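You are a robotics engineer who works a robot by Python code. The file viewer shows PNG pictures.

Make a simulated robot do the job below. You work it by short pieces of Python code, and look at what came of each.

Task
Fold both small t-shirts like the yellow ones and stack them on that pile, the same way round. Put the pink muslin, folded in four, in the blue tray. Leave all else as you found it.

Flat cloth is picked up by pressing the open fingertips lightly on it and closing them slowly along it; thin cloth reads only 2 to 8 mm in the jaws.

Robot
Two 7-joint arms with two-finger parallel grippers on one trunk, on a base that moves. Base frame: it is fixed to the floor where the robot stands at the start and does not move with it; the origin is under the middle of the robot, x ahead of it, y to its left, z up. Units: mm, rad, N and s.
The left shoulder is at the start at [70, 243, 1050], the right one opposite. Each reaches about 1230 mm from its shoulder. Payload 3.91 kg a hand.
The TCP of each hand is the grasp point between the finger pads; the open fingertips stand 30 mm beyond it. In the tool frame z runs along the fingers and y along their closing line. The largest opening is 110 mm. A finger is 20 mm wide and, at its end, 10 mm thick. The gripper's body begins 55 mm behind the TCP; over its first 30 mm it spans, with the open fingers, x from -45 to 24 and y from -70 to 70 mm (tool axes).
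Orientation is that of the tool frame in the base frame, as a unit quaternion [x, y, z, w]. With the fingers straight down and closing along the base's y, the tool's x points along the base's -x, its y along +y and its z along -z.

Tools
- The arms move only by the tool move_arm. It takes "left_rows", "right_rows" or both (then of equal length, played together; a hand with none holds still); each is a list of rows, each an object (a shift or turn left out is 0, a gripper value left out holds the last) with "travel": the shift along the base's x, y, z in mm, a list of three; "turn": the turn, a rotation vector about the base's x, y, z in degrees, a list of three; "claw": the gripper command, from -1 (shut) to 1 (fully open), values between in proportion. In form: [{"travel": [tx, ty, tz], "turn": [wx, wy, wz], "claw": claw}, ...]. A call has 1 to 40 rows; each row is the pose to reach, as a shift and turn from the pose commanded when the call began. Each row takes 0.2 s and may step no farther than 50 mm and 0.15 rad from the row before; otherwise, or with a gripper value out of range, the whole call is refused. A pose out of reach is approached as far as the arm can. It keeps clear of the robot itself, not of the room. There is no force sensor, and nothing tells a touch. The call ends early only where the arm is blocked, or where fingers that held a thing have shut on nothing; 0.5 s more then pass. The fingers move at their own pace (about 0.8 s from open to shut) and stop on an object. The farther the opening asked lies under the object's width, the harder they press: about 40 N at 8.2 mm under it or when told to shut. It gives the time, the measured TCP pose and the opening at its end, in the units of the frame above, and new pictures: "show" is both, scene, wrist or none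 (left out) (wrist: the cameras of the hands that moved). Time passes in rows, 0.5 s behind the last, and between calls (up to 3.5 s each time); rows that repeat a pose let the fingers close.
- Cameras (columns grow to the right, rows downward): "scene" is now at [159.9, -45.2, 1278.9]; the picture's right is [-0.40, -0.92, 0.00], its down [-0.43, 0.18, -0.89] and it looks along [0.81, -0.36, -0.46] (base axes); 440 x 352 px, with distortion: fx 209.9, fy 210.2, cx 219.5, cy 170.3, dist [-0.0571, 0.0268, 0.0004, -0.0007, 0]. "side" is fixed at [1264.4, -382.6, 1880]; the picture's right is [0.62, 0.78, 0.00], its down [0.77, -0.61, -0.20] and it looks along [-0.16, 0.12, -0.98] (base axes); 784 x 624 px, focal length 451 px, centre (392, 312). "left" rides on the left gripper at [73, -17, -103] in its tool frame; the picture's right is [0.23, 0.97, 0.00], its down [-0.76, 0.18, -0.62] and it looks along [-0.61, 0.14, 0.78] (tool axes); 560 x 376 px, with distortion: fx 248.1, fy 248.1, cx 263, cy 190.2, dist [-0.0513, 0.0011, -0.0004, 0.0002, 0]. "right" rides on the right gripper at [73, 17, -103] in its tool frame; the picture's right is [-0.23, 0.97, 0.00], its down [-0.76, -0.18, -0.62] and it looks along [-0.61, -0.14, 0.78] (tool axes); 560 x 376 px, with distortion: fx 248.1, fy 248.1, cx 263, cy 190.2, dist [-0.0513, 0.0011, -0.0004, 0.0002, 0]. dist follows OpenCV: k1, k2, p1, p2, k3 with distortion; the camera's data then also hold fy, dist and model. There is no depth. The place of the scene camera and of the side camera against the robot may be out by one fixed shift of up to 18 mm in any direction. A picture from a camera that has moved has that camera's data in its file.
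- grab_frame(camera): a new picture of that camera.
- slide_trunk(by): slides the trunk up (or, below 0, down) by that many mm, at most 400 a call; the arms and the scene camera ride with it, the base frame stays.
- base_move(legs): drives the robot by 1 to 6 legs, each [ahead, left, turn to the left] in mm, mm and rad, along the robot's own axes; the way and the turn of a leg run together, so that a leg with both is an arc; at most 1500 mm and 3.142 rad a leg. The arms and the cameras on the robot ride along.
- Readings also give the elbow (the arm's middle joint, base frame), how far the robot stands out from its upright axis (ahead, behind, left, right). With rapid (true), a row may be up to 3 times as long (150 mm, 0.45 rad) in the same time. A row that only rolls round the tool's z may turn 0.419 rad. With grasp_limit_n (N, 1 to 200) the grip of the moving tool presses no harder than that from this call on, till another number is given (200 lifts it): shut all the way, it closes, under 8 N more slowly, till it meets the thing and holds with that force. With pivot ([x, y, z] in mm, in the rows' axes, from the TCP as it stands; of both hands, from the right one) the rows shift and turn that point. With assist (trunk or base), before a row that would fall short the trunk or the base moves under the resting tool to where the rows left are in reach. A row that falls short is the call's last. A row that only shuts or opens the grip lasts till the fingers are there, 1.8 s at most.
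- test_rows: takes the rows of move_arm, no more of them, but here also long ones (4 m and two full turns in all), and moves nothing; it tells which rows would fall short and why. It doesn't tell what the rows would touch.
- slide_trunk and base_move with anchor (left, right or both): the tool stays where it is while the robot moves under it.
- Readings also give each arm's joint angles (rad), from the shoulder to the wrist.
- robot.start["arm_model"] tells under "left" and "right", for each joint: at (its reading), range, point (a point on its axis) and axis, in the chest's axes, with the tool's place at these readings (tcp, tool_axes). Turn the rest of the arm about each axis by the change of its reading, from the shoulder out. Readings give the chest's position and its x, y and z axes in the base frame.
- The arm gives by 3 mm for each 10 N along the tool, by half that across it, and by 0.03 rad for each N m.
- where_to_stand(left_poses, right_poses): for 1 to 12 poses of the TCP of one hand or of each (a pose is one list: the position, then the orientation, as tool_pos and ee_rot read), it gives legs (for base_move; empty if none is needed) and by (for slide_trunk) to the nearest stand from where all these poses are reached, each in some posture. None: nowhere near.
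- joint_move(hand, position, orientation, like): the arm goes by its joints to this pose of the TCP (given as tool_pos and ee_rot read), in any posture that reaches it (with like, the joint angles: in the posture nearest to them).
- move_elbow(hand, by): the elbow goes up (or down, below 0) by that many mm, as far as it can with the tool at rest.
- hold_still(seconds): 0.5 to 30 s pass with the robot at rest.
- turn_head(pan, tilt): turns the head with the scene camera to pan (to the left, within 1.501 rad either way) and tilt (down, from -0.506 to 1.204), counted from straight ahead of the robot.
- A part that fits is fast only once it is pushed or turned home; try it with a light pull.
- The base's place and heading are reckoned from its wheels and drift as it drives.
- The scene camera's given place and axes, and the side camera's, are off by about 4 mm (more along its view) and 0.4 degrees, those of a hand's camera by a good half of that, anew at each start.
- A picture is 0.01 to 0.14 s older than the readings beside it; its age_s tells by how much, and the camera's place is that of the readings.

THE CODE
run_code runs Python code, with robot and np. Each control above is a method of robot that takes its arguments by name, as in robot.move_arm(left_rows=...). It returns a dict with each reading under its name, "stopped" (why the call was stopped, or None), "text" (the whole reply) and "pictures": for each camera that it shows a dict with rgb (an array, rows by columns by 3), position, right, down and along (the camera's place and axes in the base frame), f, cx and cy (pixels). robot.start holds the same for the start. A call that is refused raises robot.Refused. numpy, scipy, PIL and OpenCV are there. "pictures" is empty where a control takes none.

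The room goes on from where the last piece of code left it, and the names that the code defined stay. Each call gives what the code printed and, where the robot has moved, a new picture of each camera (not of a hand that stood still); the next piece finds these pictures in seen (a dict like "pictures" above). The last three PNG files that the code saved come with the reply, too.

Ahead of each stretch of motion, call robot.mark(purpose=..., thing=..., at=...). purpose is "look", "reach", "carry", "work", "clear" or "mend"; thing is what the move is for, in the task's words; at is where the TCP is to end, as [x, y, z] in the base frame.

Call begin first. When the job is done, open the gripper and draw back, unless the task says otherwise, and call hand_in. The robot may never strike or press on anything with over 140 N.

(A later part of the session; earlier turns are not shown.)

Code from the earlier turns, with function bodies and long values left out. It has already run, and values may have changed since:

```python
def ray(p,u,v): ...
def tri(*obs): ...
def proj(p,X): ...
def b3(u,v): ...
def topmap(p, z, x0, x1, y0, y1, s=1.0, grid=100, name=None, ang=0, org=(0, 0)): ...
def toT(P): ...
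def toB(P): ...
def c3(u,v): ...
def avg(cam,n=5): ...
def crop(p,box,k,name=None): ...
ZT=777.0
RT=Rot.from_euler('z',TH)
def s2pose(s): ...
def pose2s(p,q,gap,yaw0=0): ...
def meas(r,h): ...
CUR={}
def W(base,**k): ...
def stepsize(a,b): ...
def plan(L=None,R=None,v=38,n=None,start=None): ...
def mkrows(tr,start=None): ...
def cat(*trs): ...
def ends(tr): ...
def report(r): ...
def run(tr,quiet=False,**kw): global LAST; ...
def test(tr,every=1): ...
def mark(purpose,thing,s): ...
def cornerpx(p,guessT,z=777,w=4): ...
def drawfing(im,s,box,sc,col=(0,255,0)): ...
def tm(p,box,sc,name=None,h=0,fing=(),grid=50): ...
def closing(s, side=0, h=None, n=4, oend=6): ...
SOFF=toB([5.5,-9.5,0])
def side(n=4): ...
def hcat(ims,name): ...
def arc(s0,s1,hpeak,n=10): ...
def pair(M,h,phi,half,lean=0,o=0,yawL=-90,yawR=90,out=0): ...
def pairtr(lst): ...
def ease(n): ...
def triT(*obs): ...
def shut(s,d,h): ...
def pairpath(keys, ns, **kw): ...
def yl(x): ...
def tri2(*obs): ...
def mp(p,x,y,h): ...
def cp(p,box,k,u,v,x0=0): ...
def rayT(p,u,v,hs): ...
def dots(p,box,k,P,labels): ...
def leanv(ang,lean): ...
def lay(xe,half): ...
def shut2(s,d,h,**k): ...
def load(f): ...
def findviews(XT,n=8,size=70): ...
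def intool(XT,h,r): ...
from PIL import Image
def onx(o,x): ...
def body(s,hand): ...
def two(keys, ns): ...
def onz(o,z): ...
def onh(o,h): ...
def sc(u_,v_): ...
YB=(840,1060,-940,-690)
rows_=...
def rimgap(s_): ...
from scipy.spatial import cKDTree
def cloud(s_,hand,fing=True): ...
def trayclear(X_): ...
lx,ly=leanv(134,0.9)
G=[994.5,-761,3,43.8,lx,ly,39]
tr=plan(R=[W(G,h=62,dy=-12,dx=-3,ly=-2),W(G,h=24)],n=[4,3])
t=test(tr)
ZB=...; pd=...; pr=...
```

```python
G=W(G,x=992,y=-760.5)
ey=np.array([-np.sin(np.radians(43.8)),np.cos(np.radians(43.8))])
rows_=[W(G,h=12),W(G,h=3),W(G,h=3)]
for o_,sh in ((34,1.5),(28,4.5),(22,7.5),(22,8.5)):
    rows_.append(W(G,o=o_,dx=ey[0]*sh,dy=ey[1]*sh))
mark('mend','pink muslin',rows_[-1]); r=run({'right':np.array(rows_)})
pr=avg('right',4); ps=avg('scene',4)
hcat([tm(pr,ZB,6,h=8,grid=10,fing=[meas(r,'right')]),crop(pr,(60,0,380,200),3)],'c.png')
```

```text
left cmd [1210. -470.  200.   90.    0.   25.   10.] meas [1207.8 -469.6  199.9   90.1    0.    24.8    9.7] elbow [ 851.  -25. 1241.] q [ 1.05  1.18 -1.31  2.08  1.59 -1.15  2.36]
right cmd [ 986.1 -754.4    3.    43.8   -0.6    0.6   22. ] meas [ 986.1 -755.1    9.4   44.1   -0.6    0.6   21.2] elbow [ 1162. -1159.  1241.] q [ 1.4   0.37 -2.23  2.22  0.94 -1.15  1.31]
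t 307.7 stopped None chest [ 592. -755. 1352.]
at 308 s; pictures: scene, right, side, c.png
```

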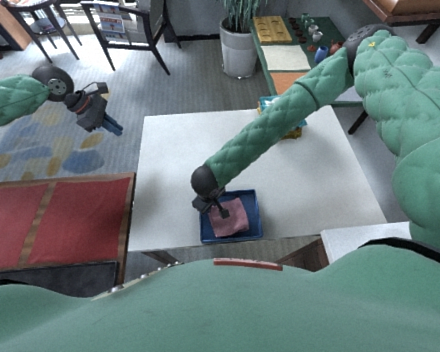

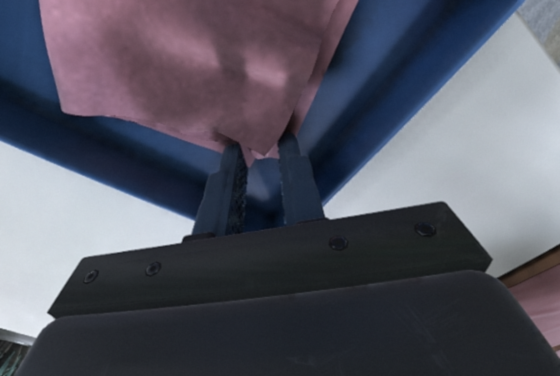

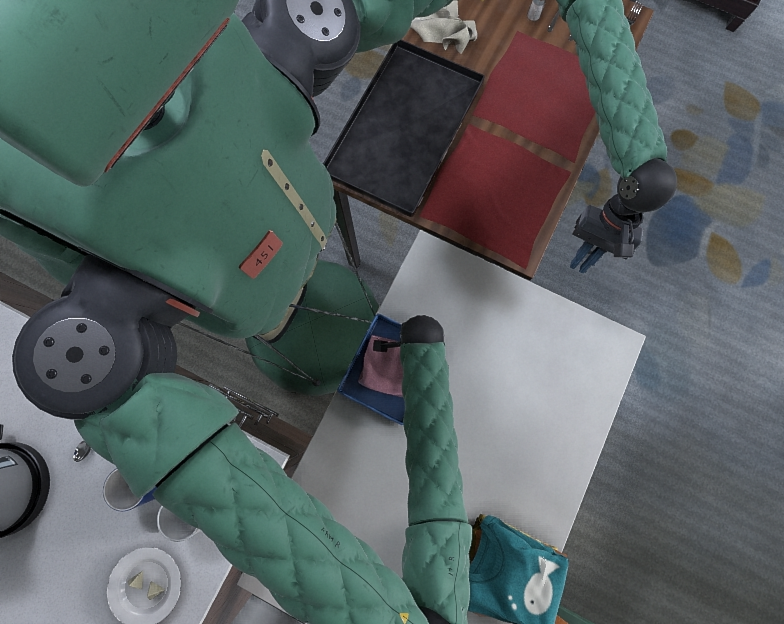

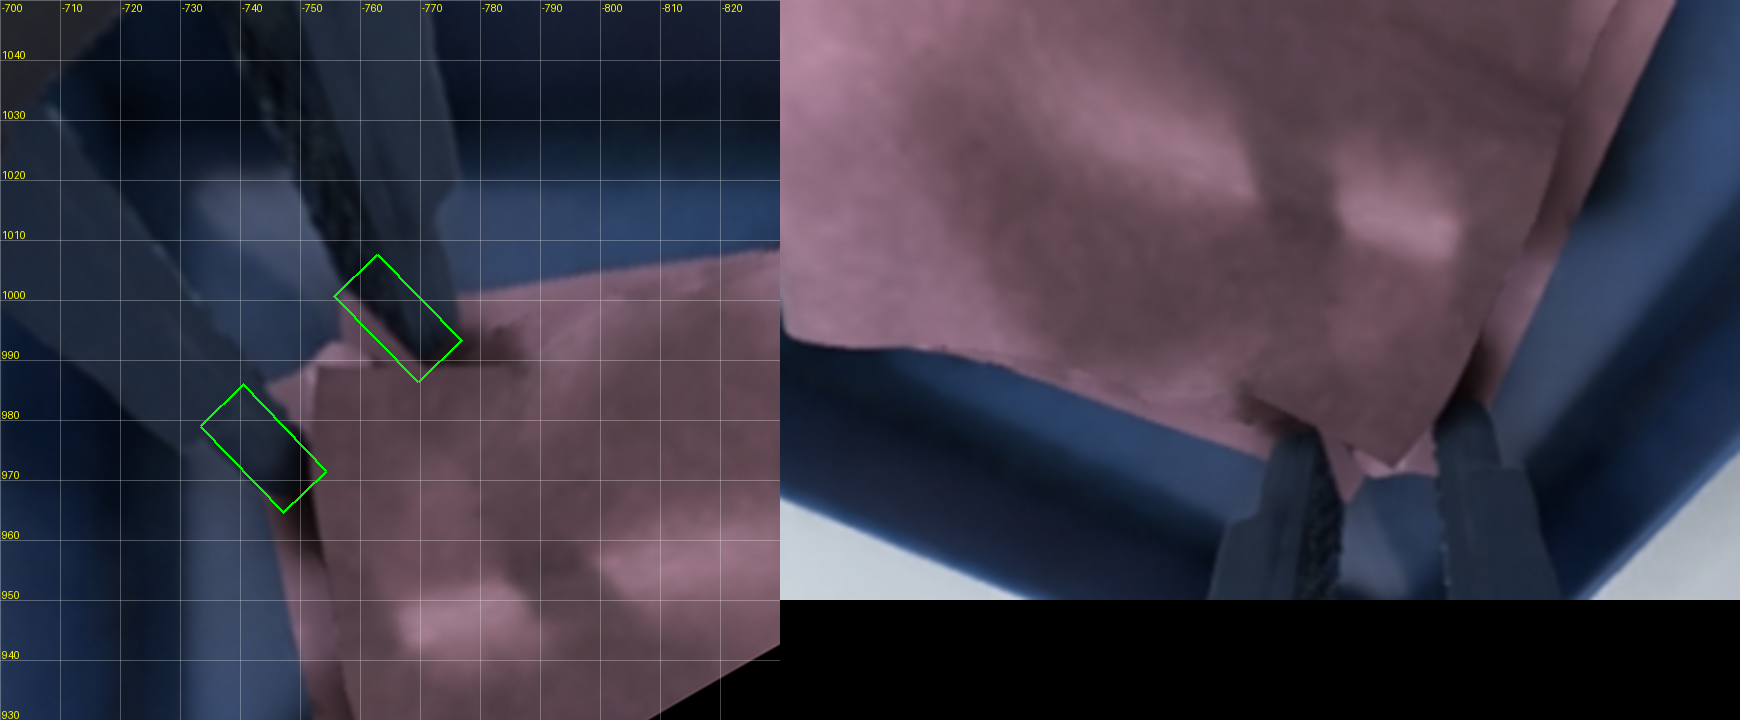

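```python
s=CUR['right']
e=[1120,-930,220,60,0,-5,60]
tr=plan(R=[W(s,h=22,o=24),W(s,h=62,dx=3,dy=-5,o=30),e],n=[2,2,0],v=40)
t=test(tr)
if 'every row' in t['text']:
    mark('clear','pink muslin',e); r=run(tr)
    pr=avg('right',3); pd=side(6); ps=avg('scene',6)
    hcat([tm(pd,YB,3.5,h=10,grid=25),crop(ps,(185,175,275,250),10)],'c.png')
```

```text
12 rows: every row is in reach
left cmd [1210. -470.  200.   90.    0.   25.   10.] meas [1207.4 -470.   200.4   90.3    0.    24.8    9.7] elbow [ 849.  -24. 1241.] q [ 1.04  1.18 -1.3   2.08  1.59 -1.15  2.36]
right cmd [1120. -930.  220.   60.    0.   -5.   60.] meas [1119.4 -930.9  220.2   60.1   -0.    -5.2   60.5] elbow [ 1015. -1400.  1420.] q [ 1.82  0.91 -2.18  2.34  1.4  -1.08  0.39]
t 310.6 stopped None chest [ 591. -758. 1351.]
at 311 s; pictures: scene, right, side, c.png
```

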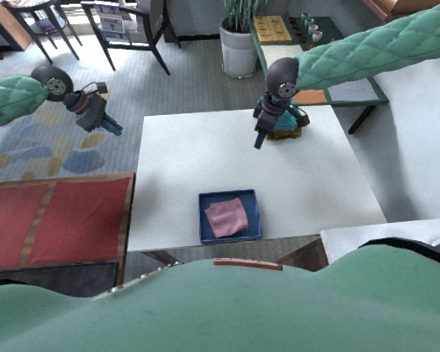

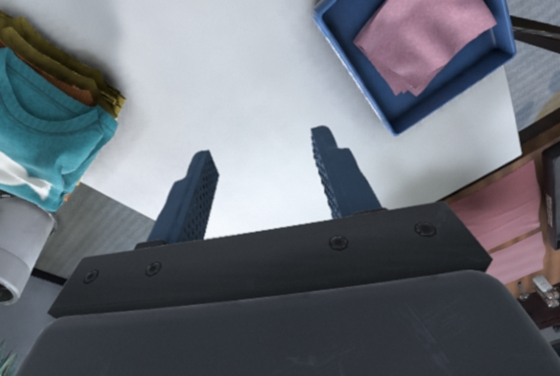

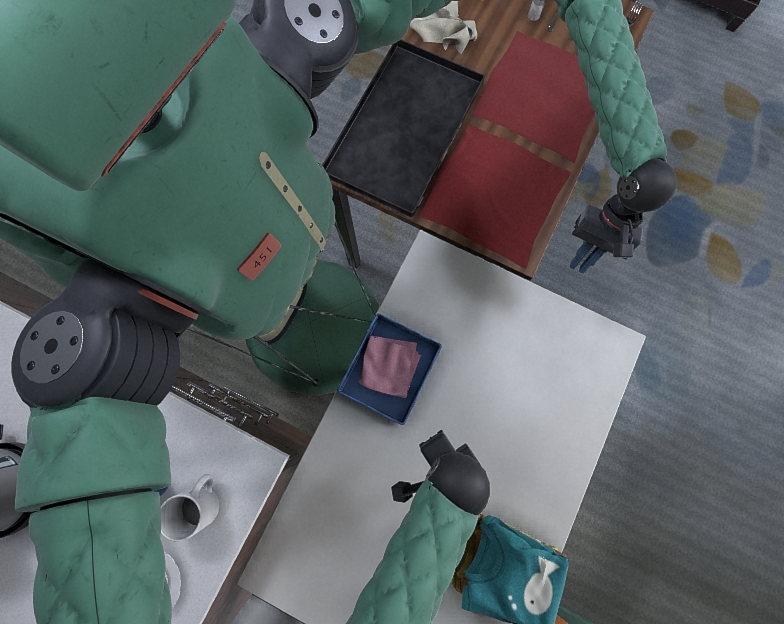

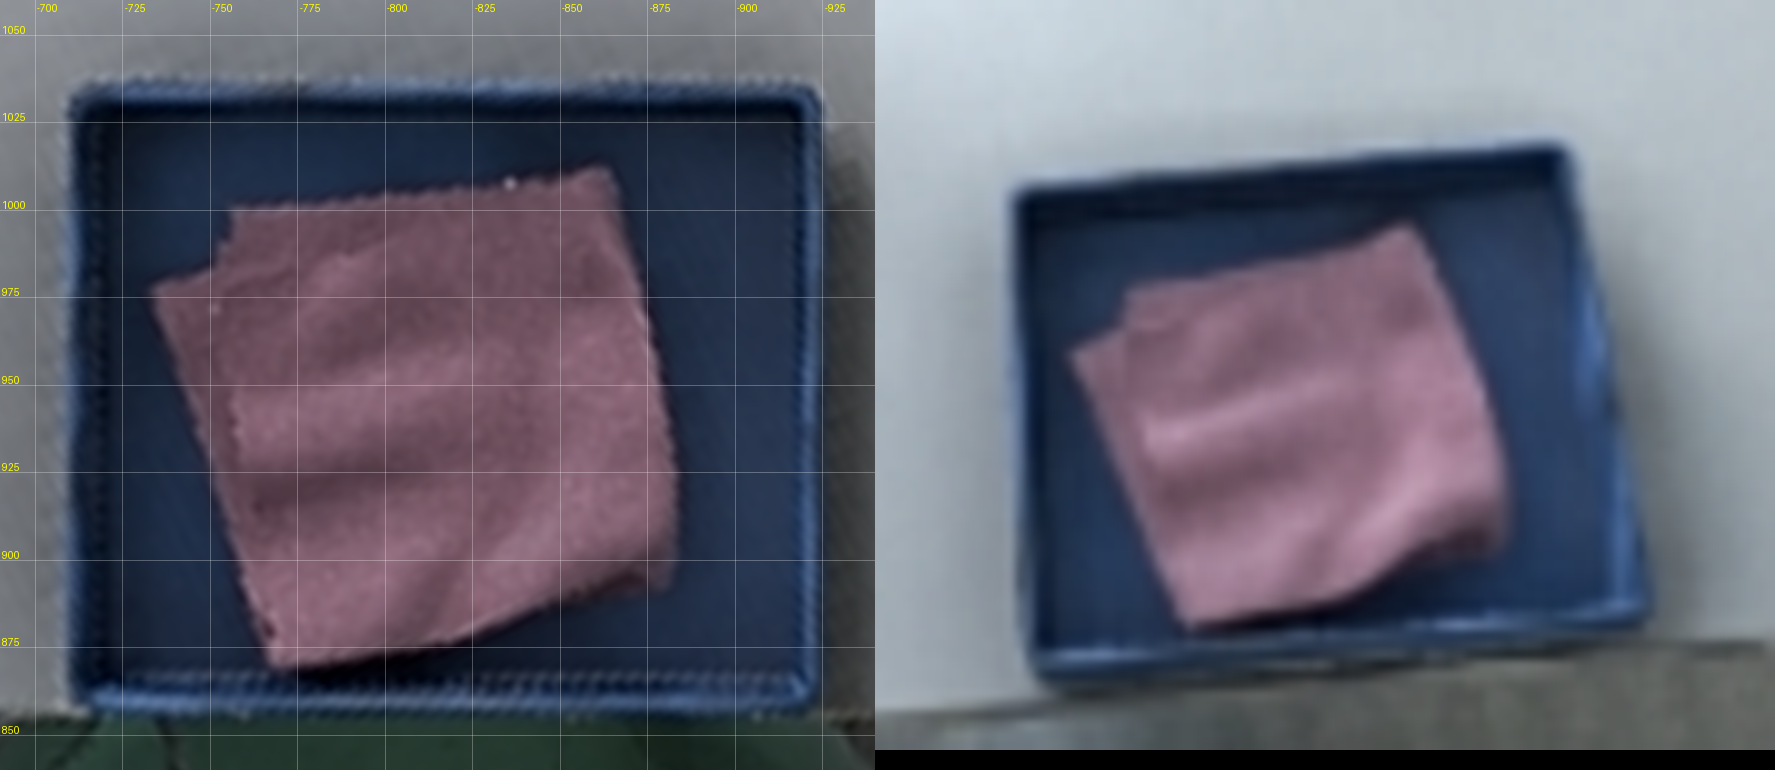

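```python
PB=(1220,1520,-1250,-950)
hcat([tm(pd,PB,2.8,h=70,grid=50),crop(pr,(0,0,150,230),4)],'c.png')
st=robot.start['pictures']
print(st.keys())
a=Image.fromarray(st['side']['rgb']); b=Image.fromarray(pd['rgb']); hcat([a,b],'c2.png')
p573=load('pics/573_left.json')
hcat([crop(p573,(315,0,500,90),6),tm(dict(st['side'],position=np.array(st['side']['position'])+SOFF),PB,2.4,h=40,grid=50)],'c3.png')
```

```text
dict_keys(['scene', 'right', 'left', 'side'])
at 311 s; pictures: c.png, c2.png, c3.png
```

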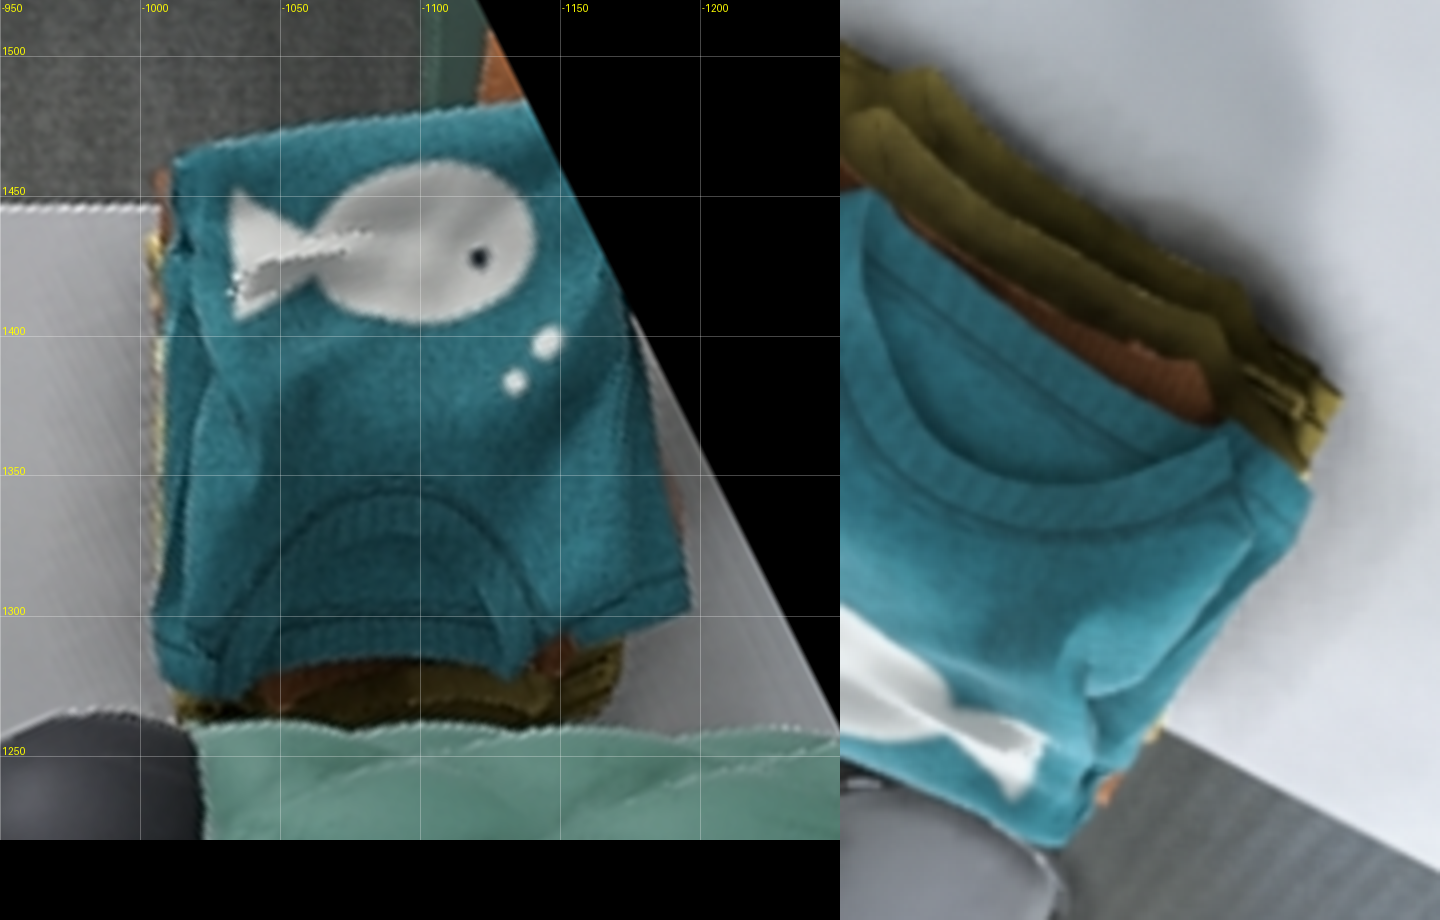

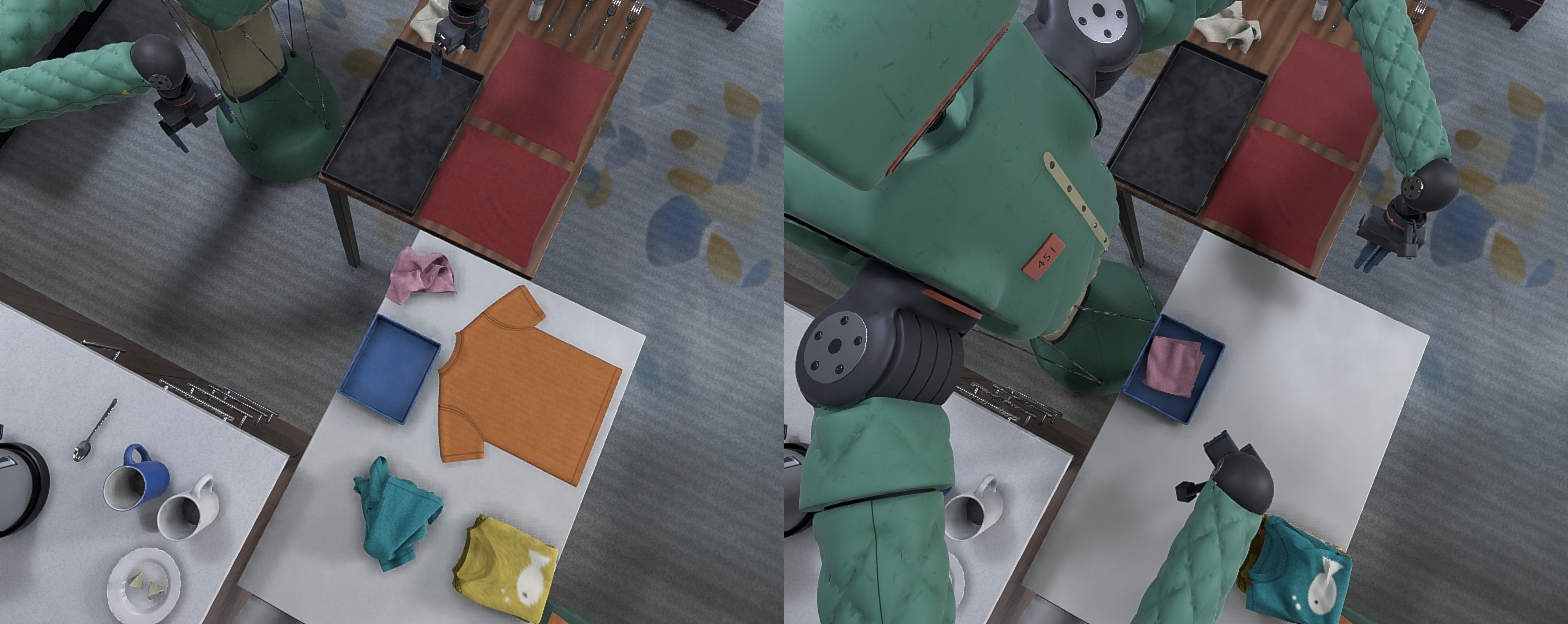

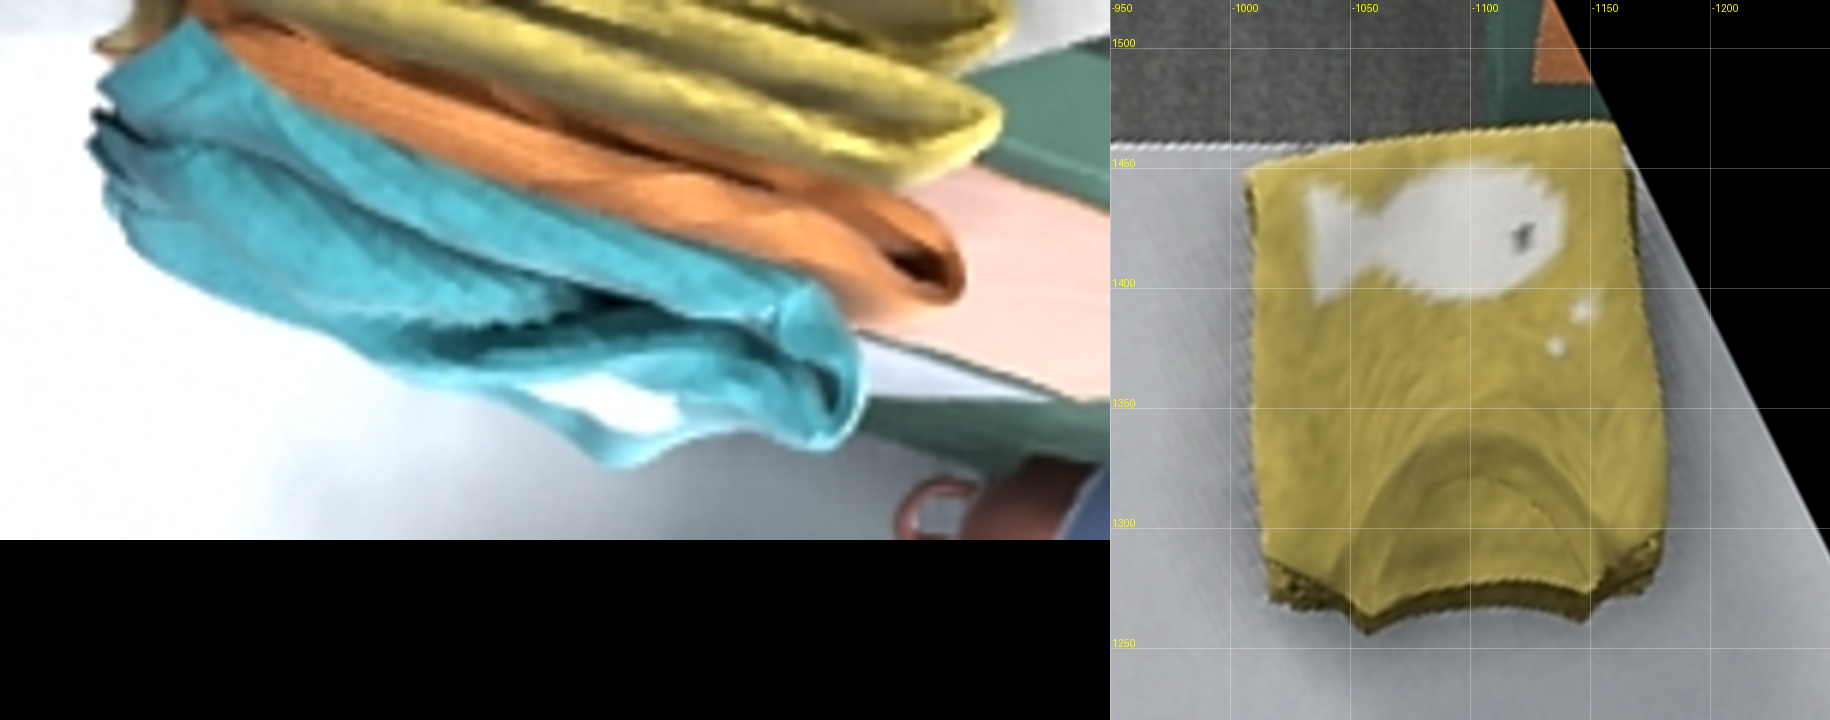

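```python
Le=W(CUR['left'],dh=70,dx=-20,o=100); Re=W(CUR['right'],dh=70,dx=-10,o=100)
tr=plan(L=[Le],R=[Re],n=[4])
t=test(tr)
if 'every row' in t['text']:
    mark('clear','pink muslin',Re); r=run(tr)
    pd=side(5); ps=avg('scene',5)
    hcat([tm(pd,YB,3,h=10,grid=25),crop(ps,(185,60,325,250),4)],'c.png')
```

```text
4 rows: every row is in reach
left cmd [1190. -470.  270.   90.    0.   25.  100.] meas [1187.5 -469.8  269.7   90.1    0.1   24.9   99.7] elbow [ 837.  -14. 1269.] q [ 1.13  1.23 -1.27  2.16  1.66 -1.22  2.41]
right cmd [1110. -930.  290.   60.    0.   -5.  100.] meas [1109.1 -930.2  290.3   60.1   -0.    -4.9   99.7] elbow [  993. -1413.  1450.] q [ 1.92  0.94 -2.11  2.4   1.53 -1.16  0.37]
t 311.9 stopped None chest [ 591. -757. 1351.]
at 312 s; pictures: scene, right, left, side, c.png
```

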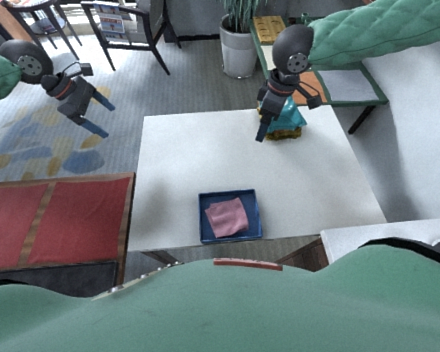

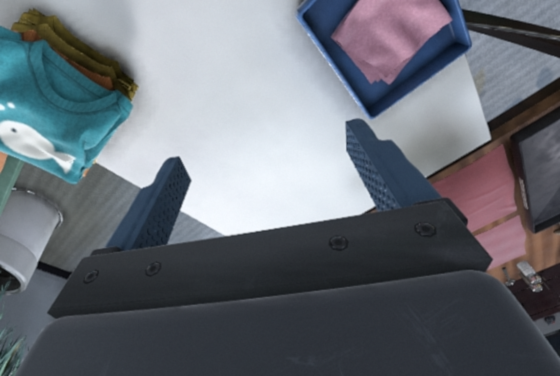

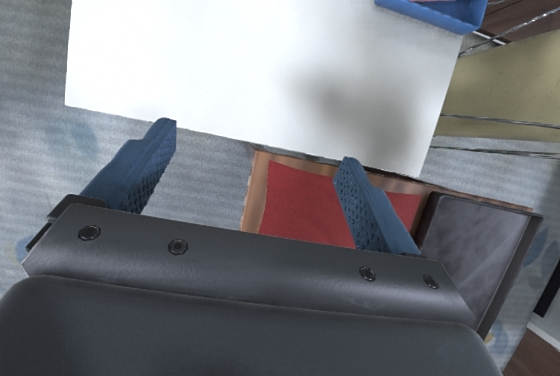

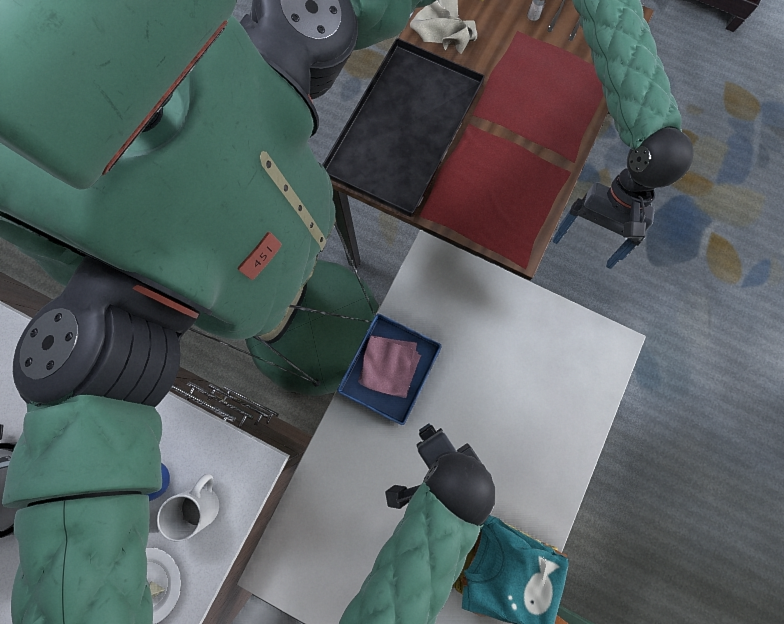

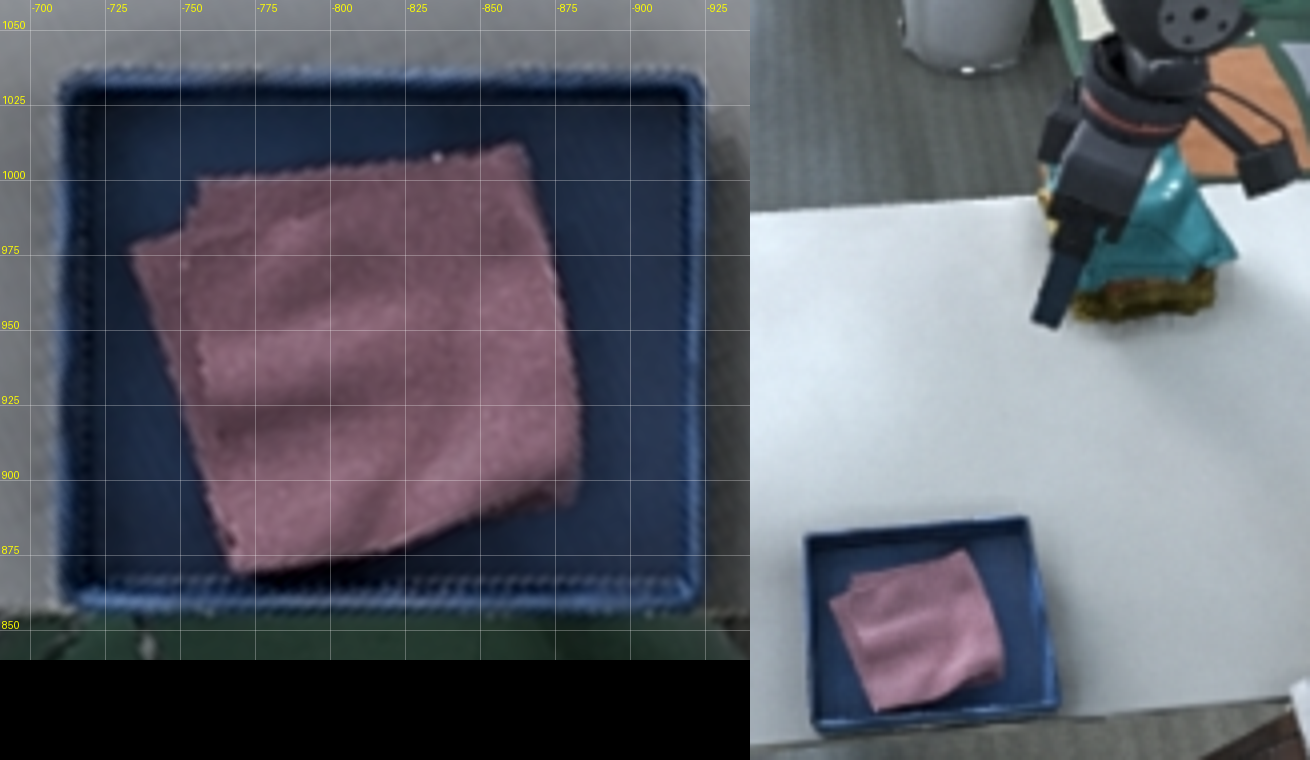

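Request:
hand_in()

```text
Handed in.
```

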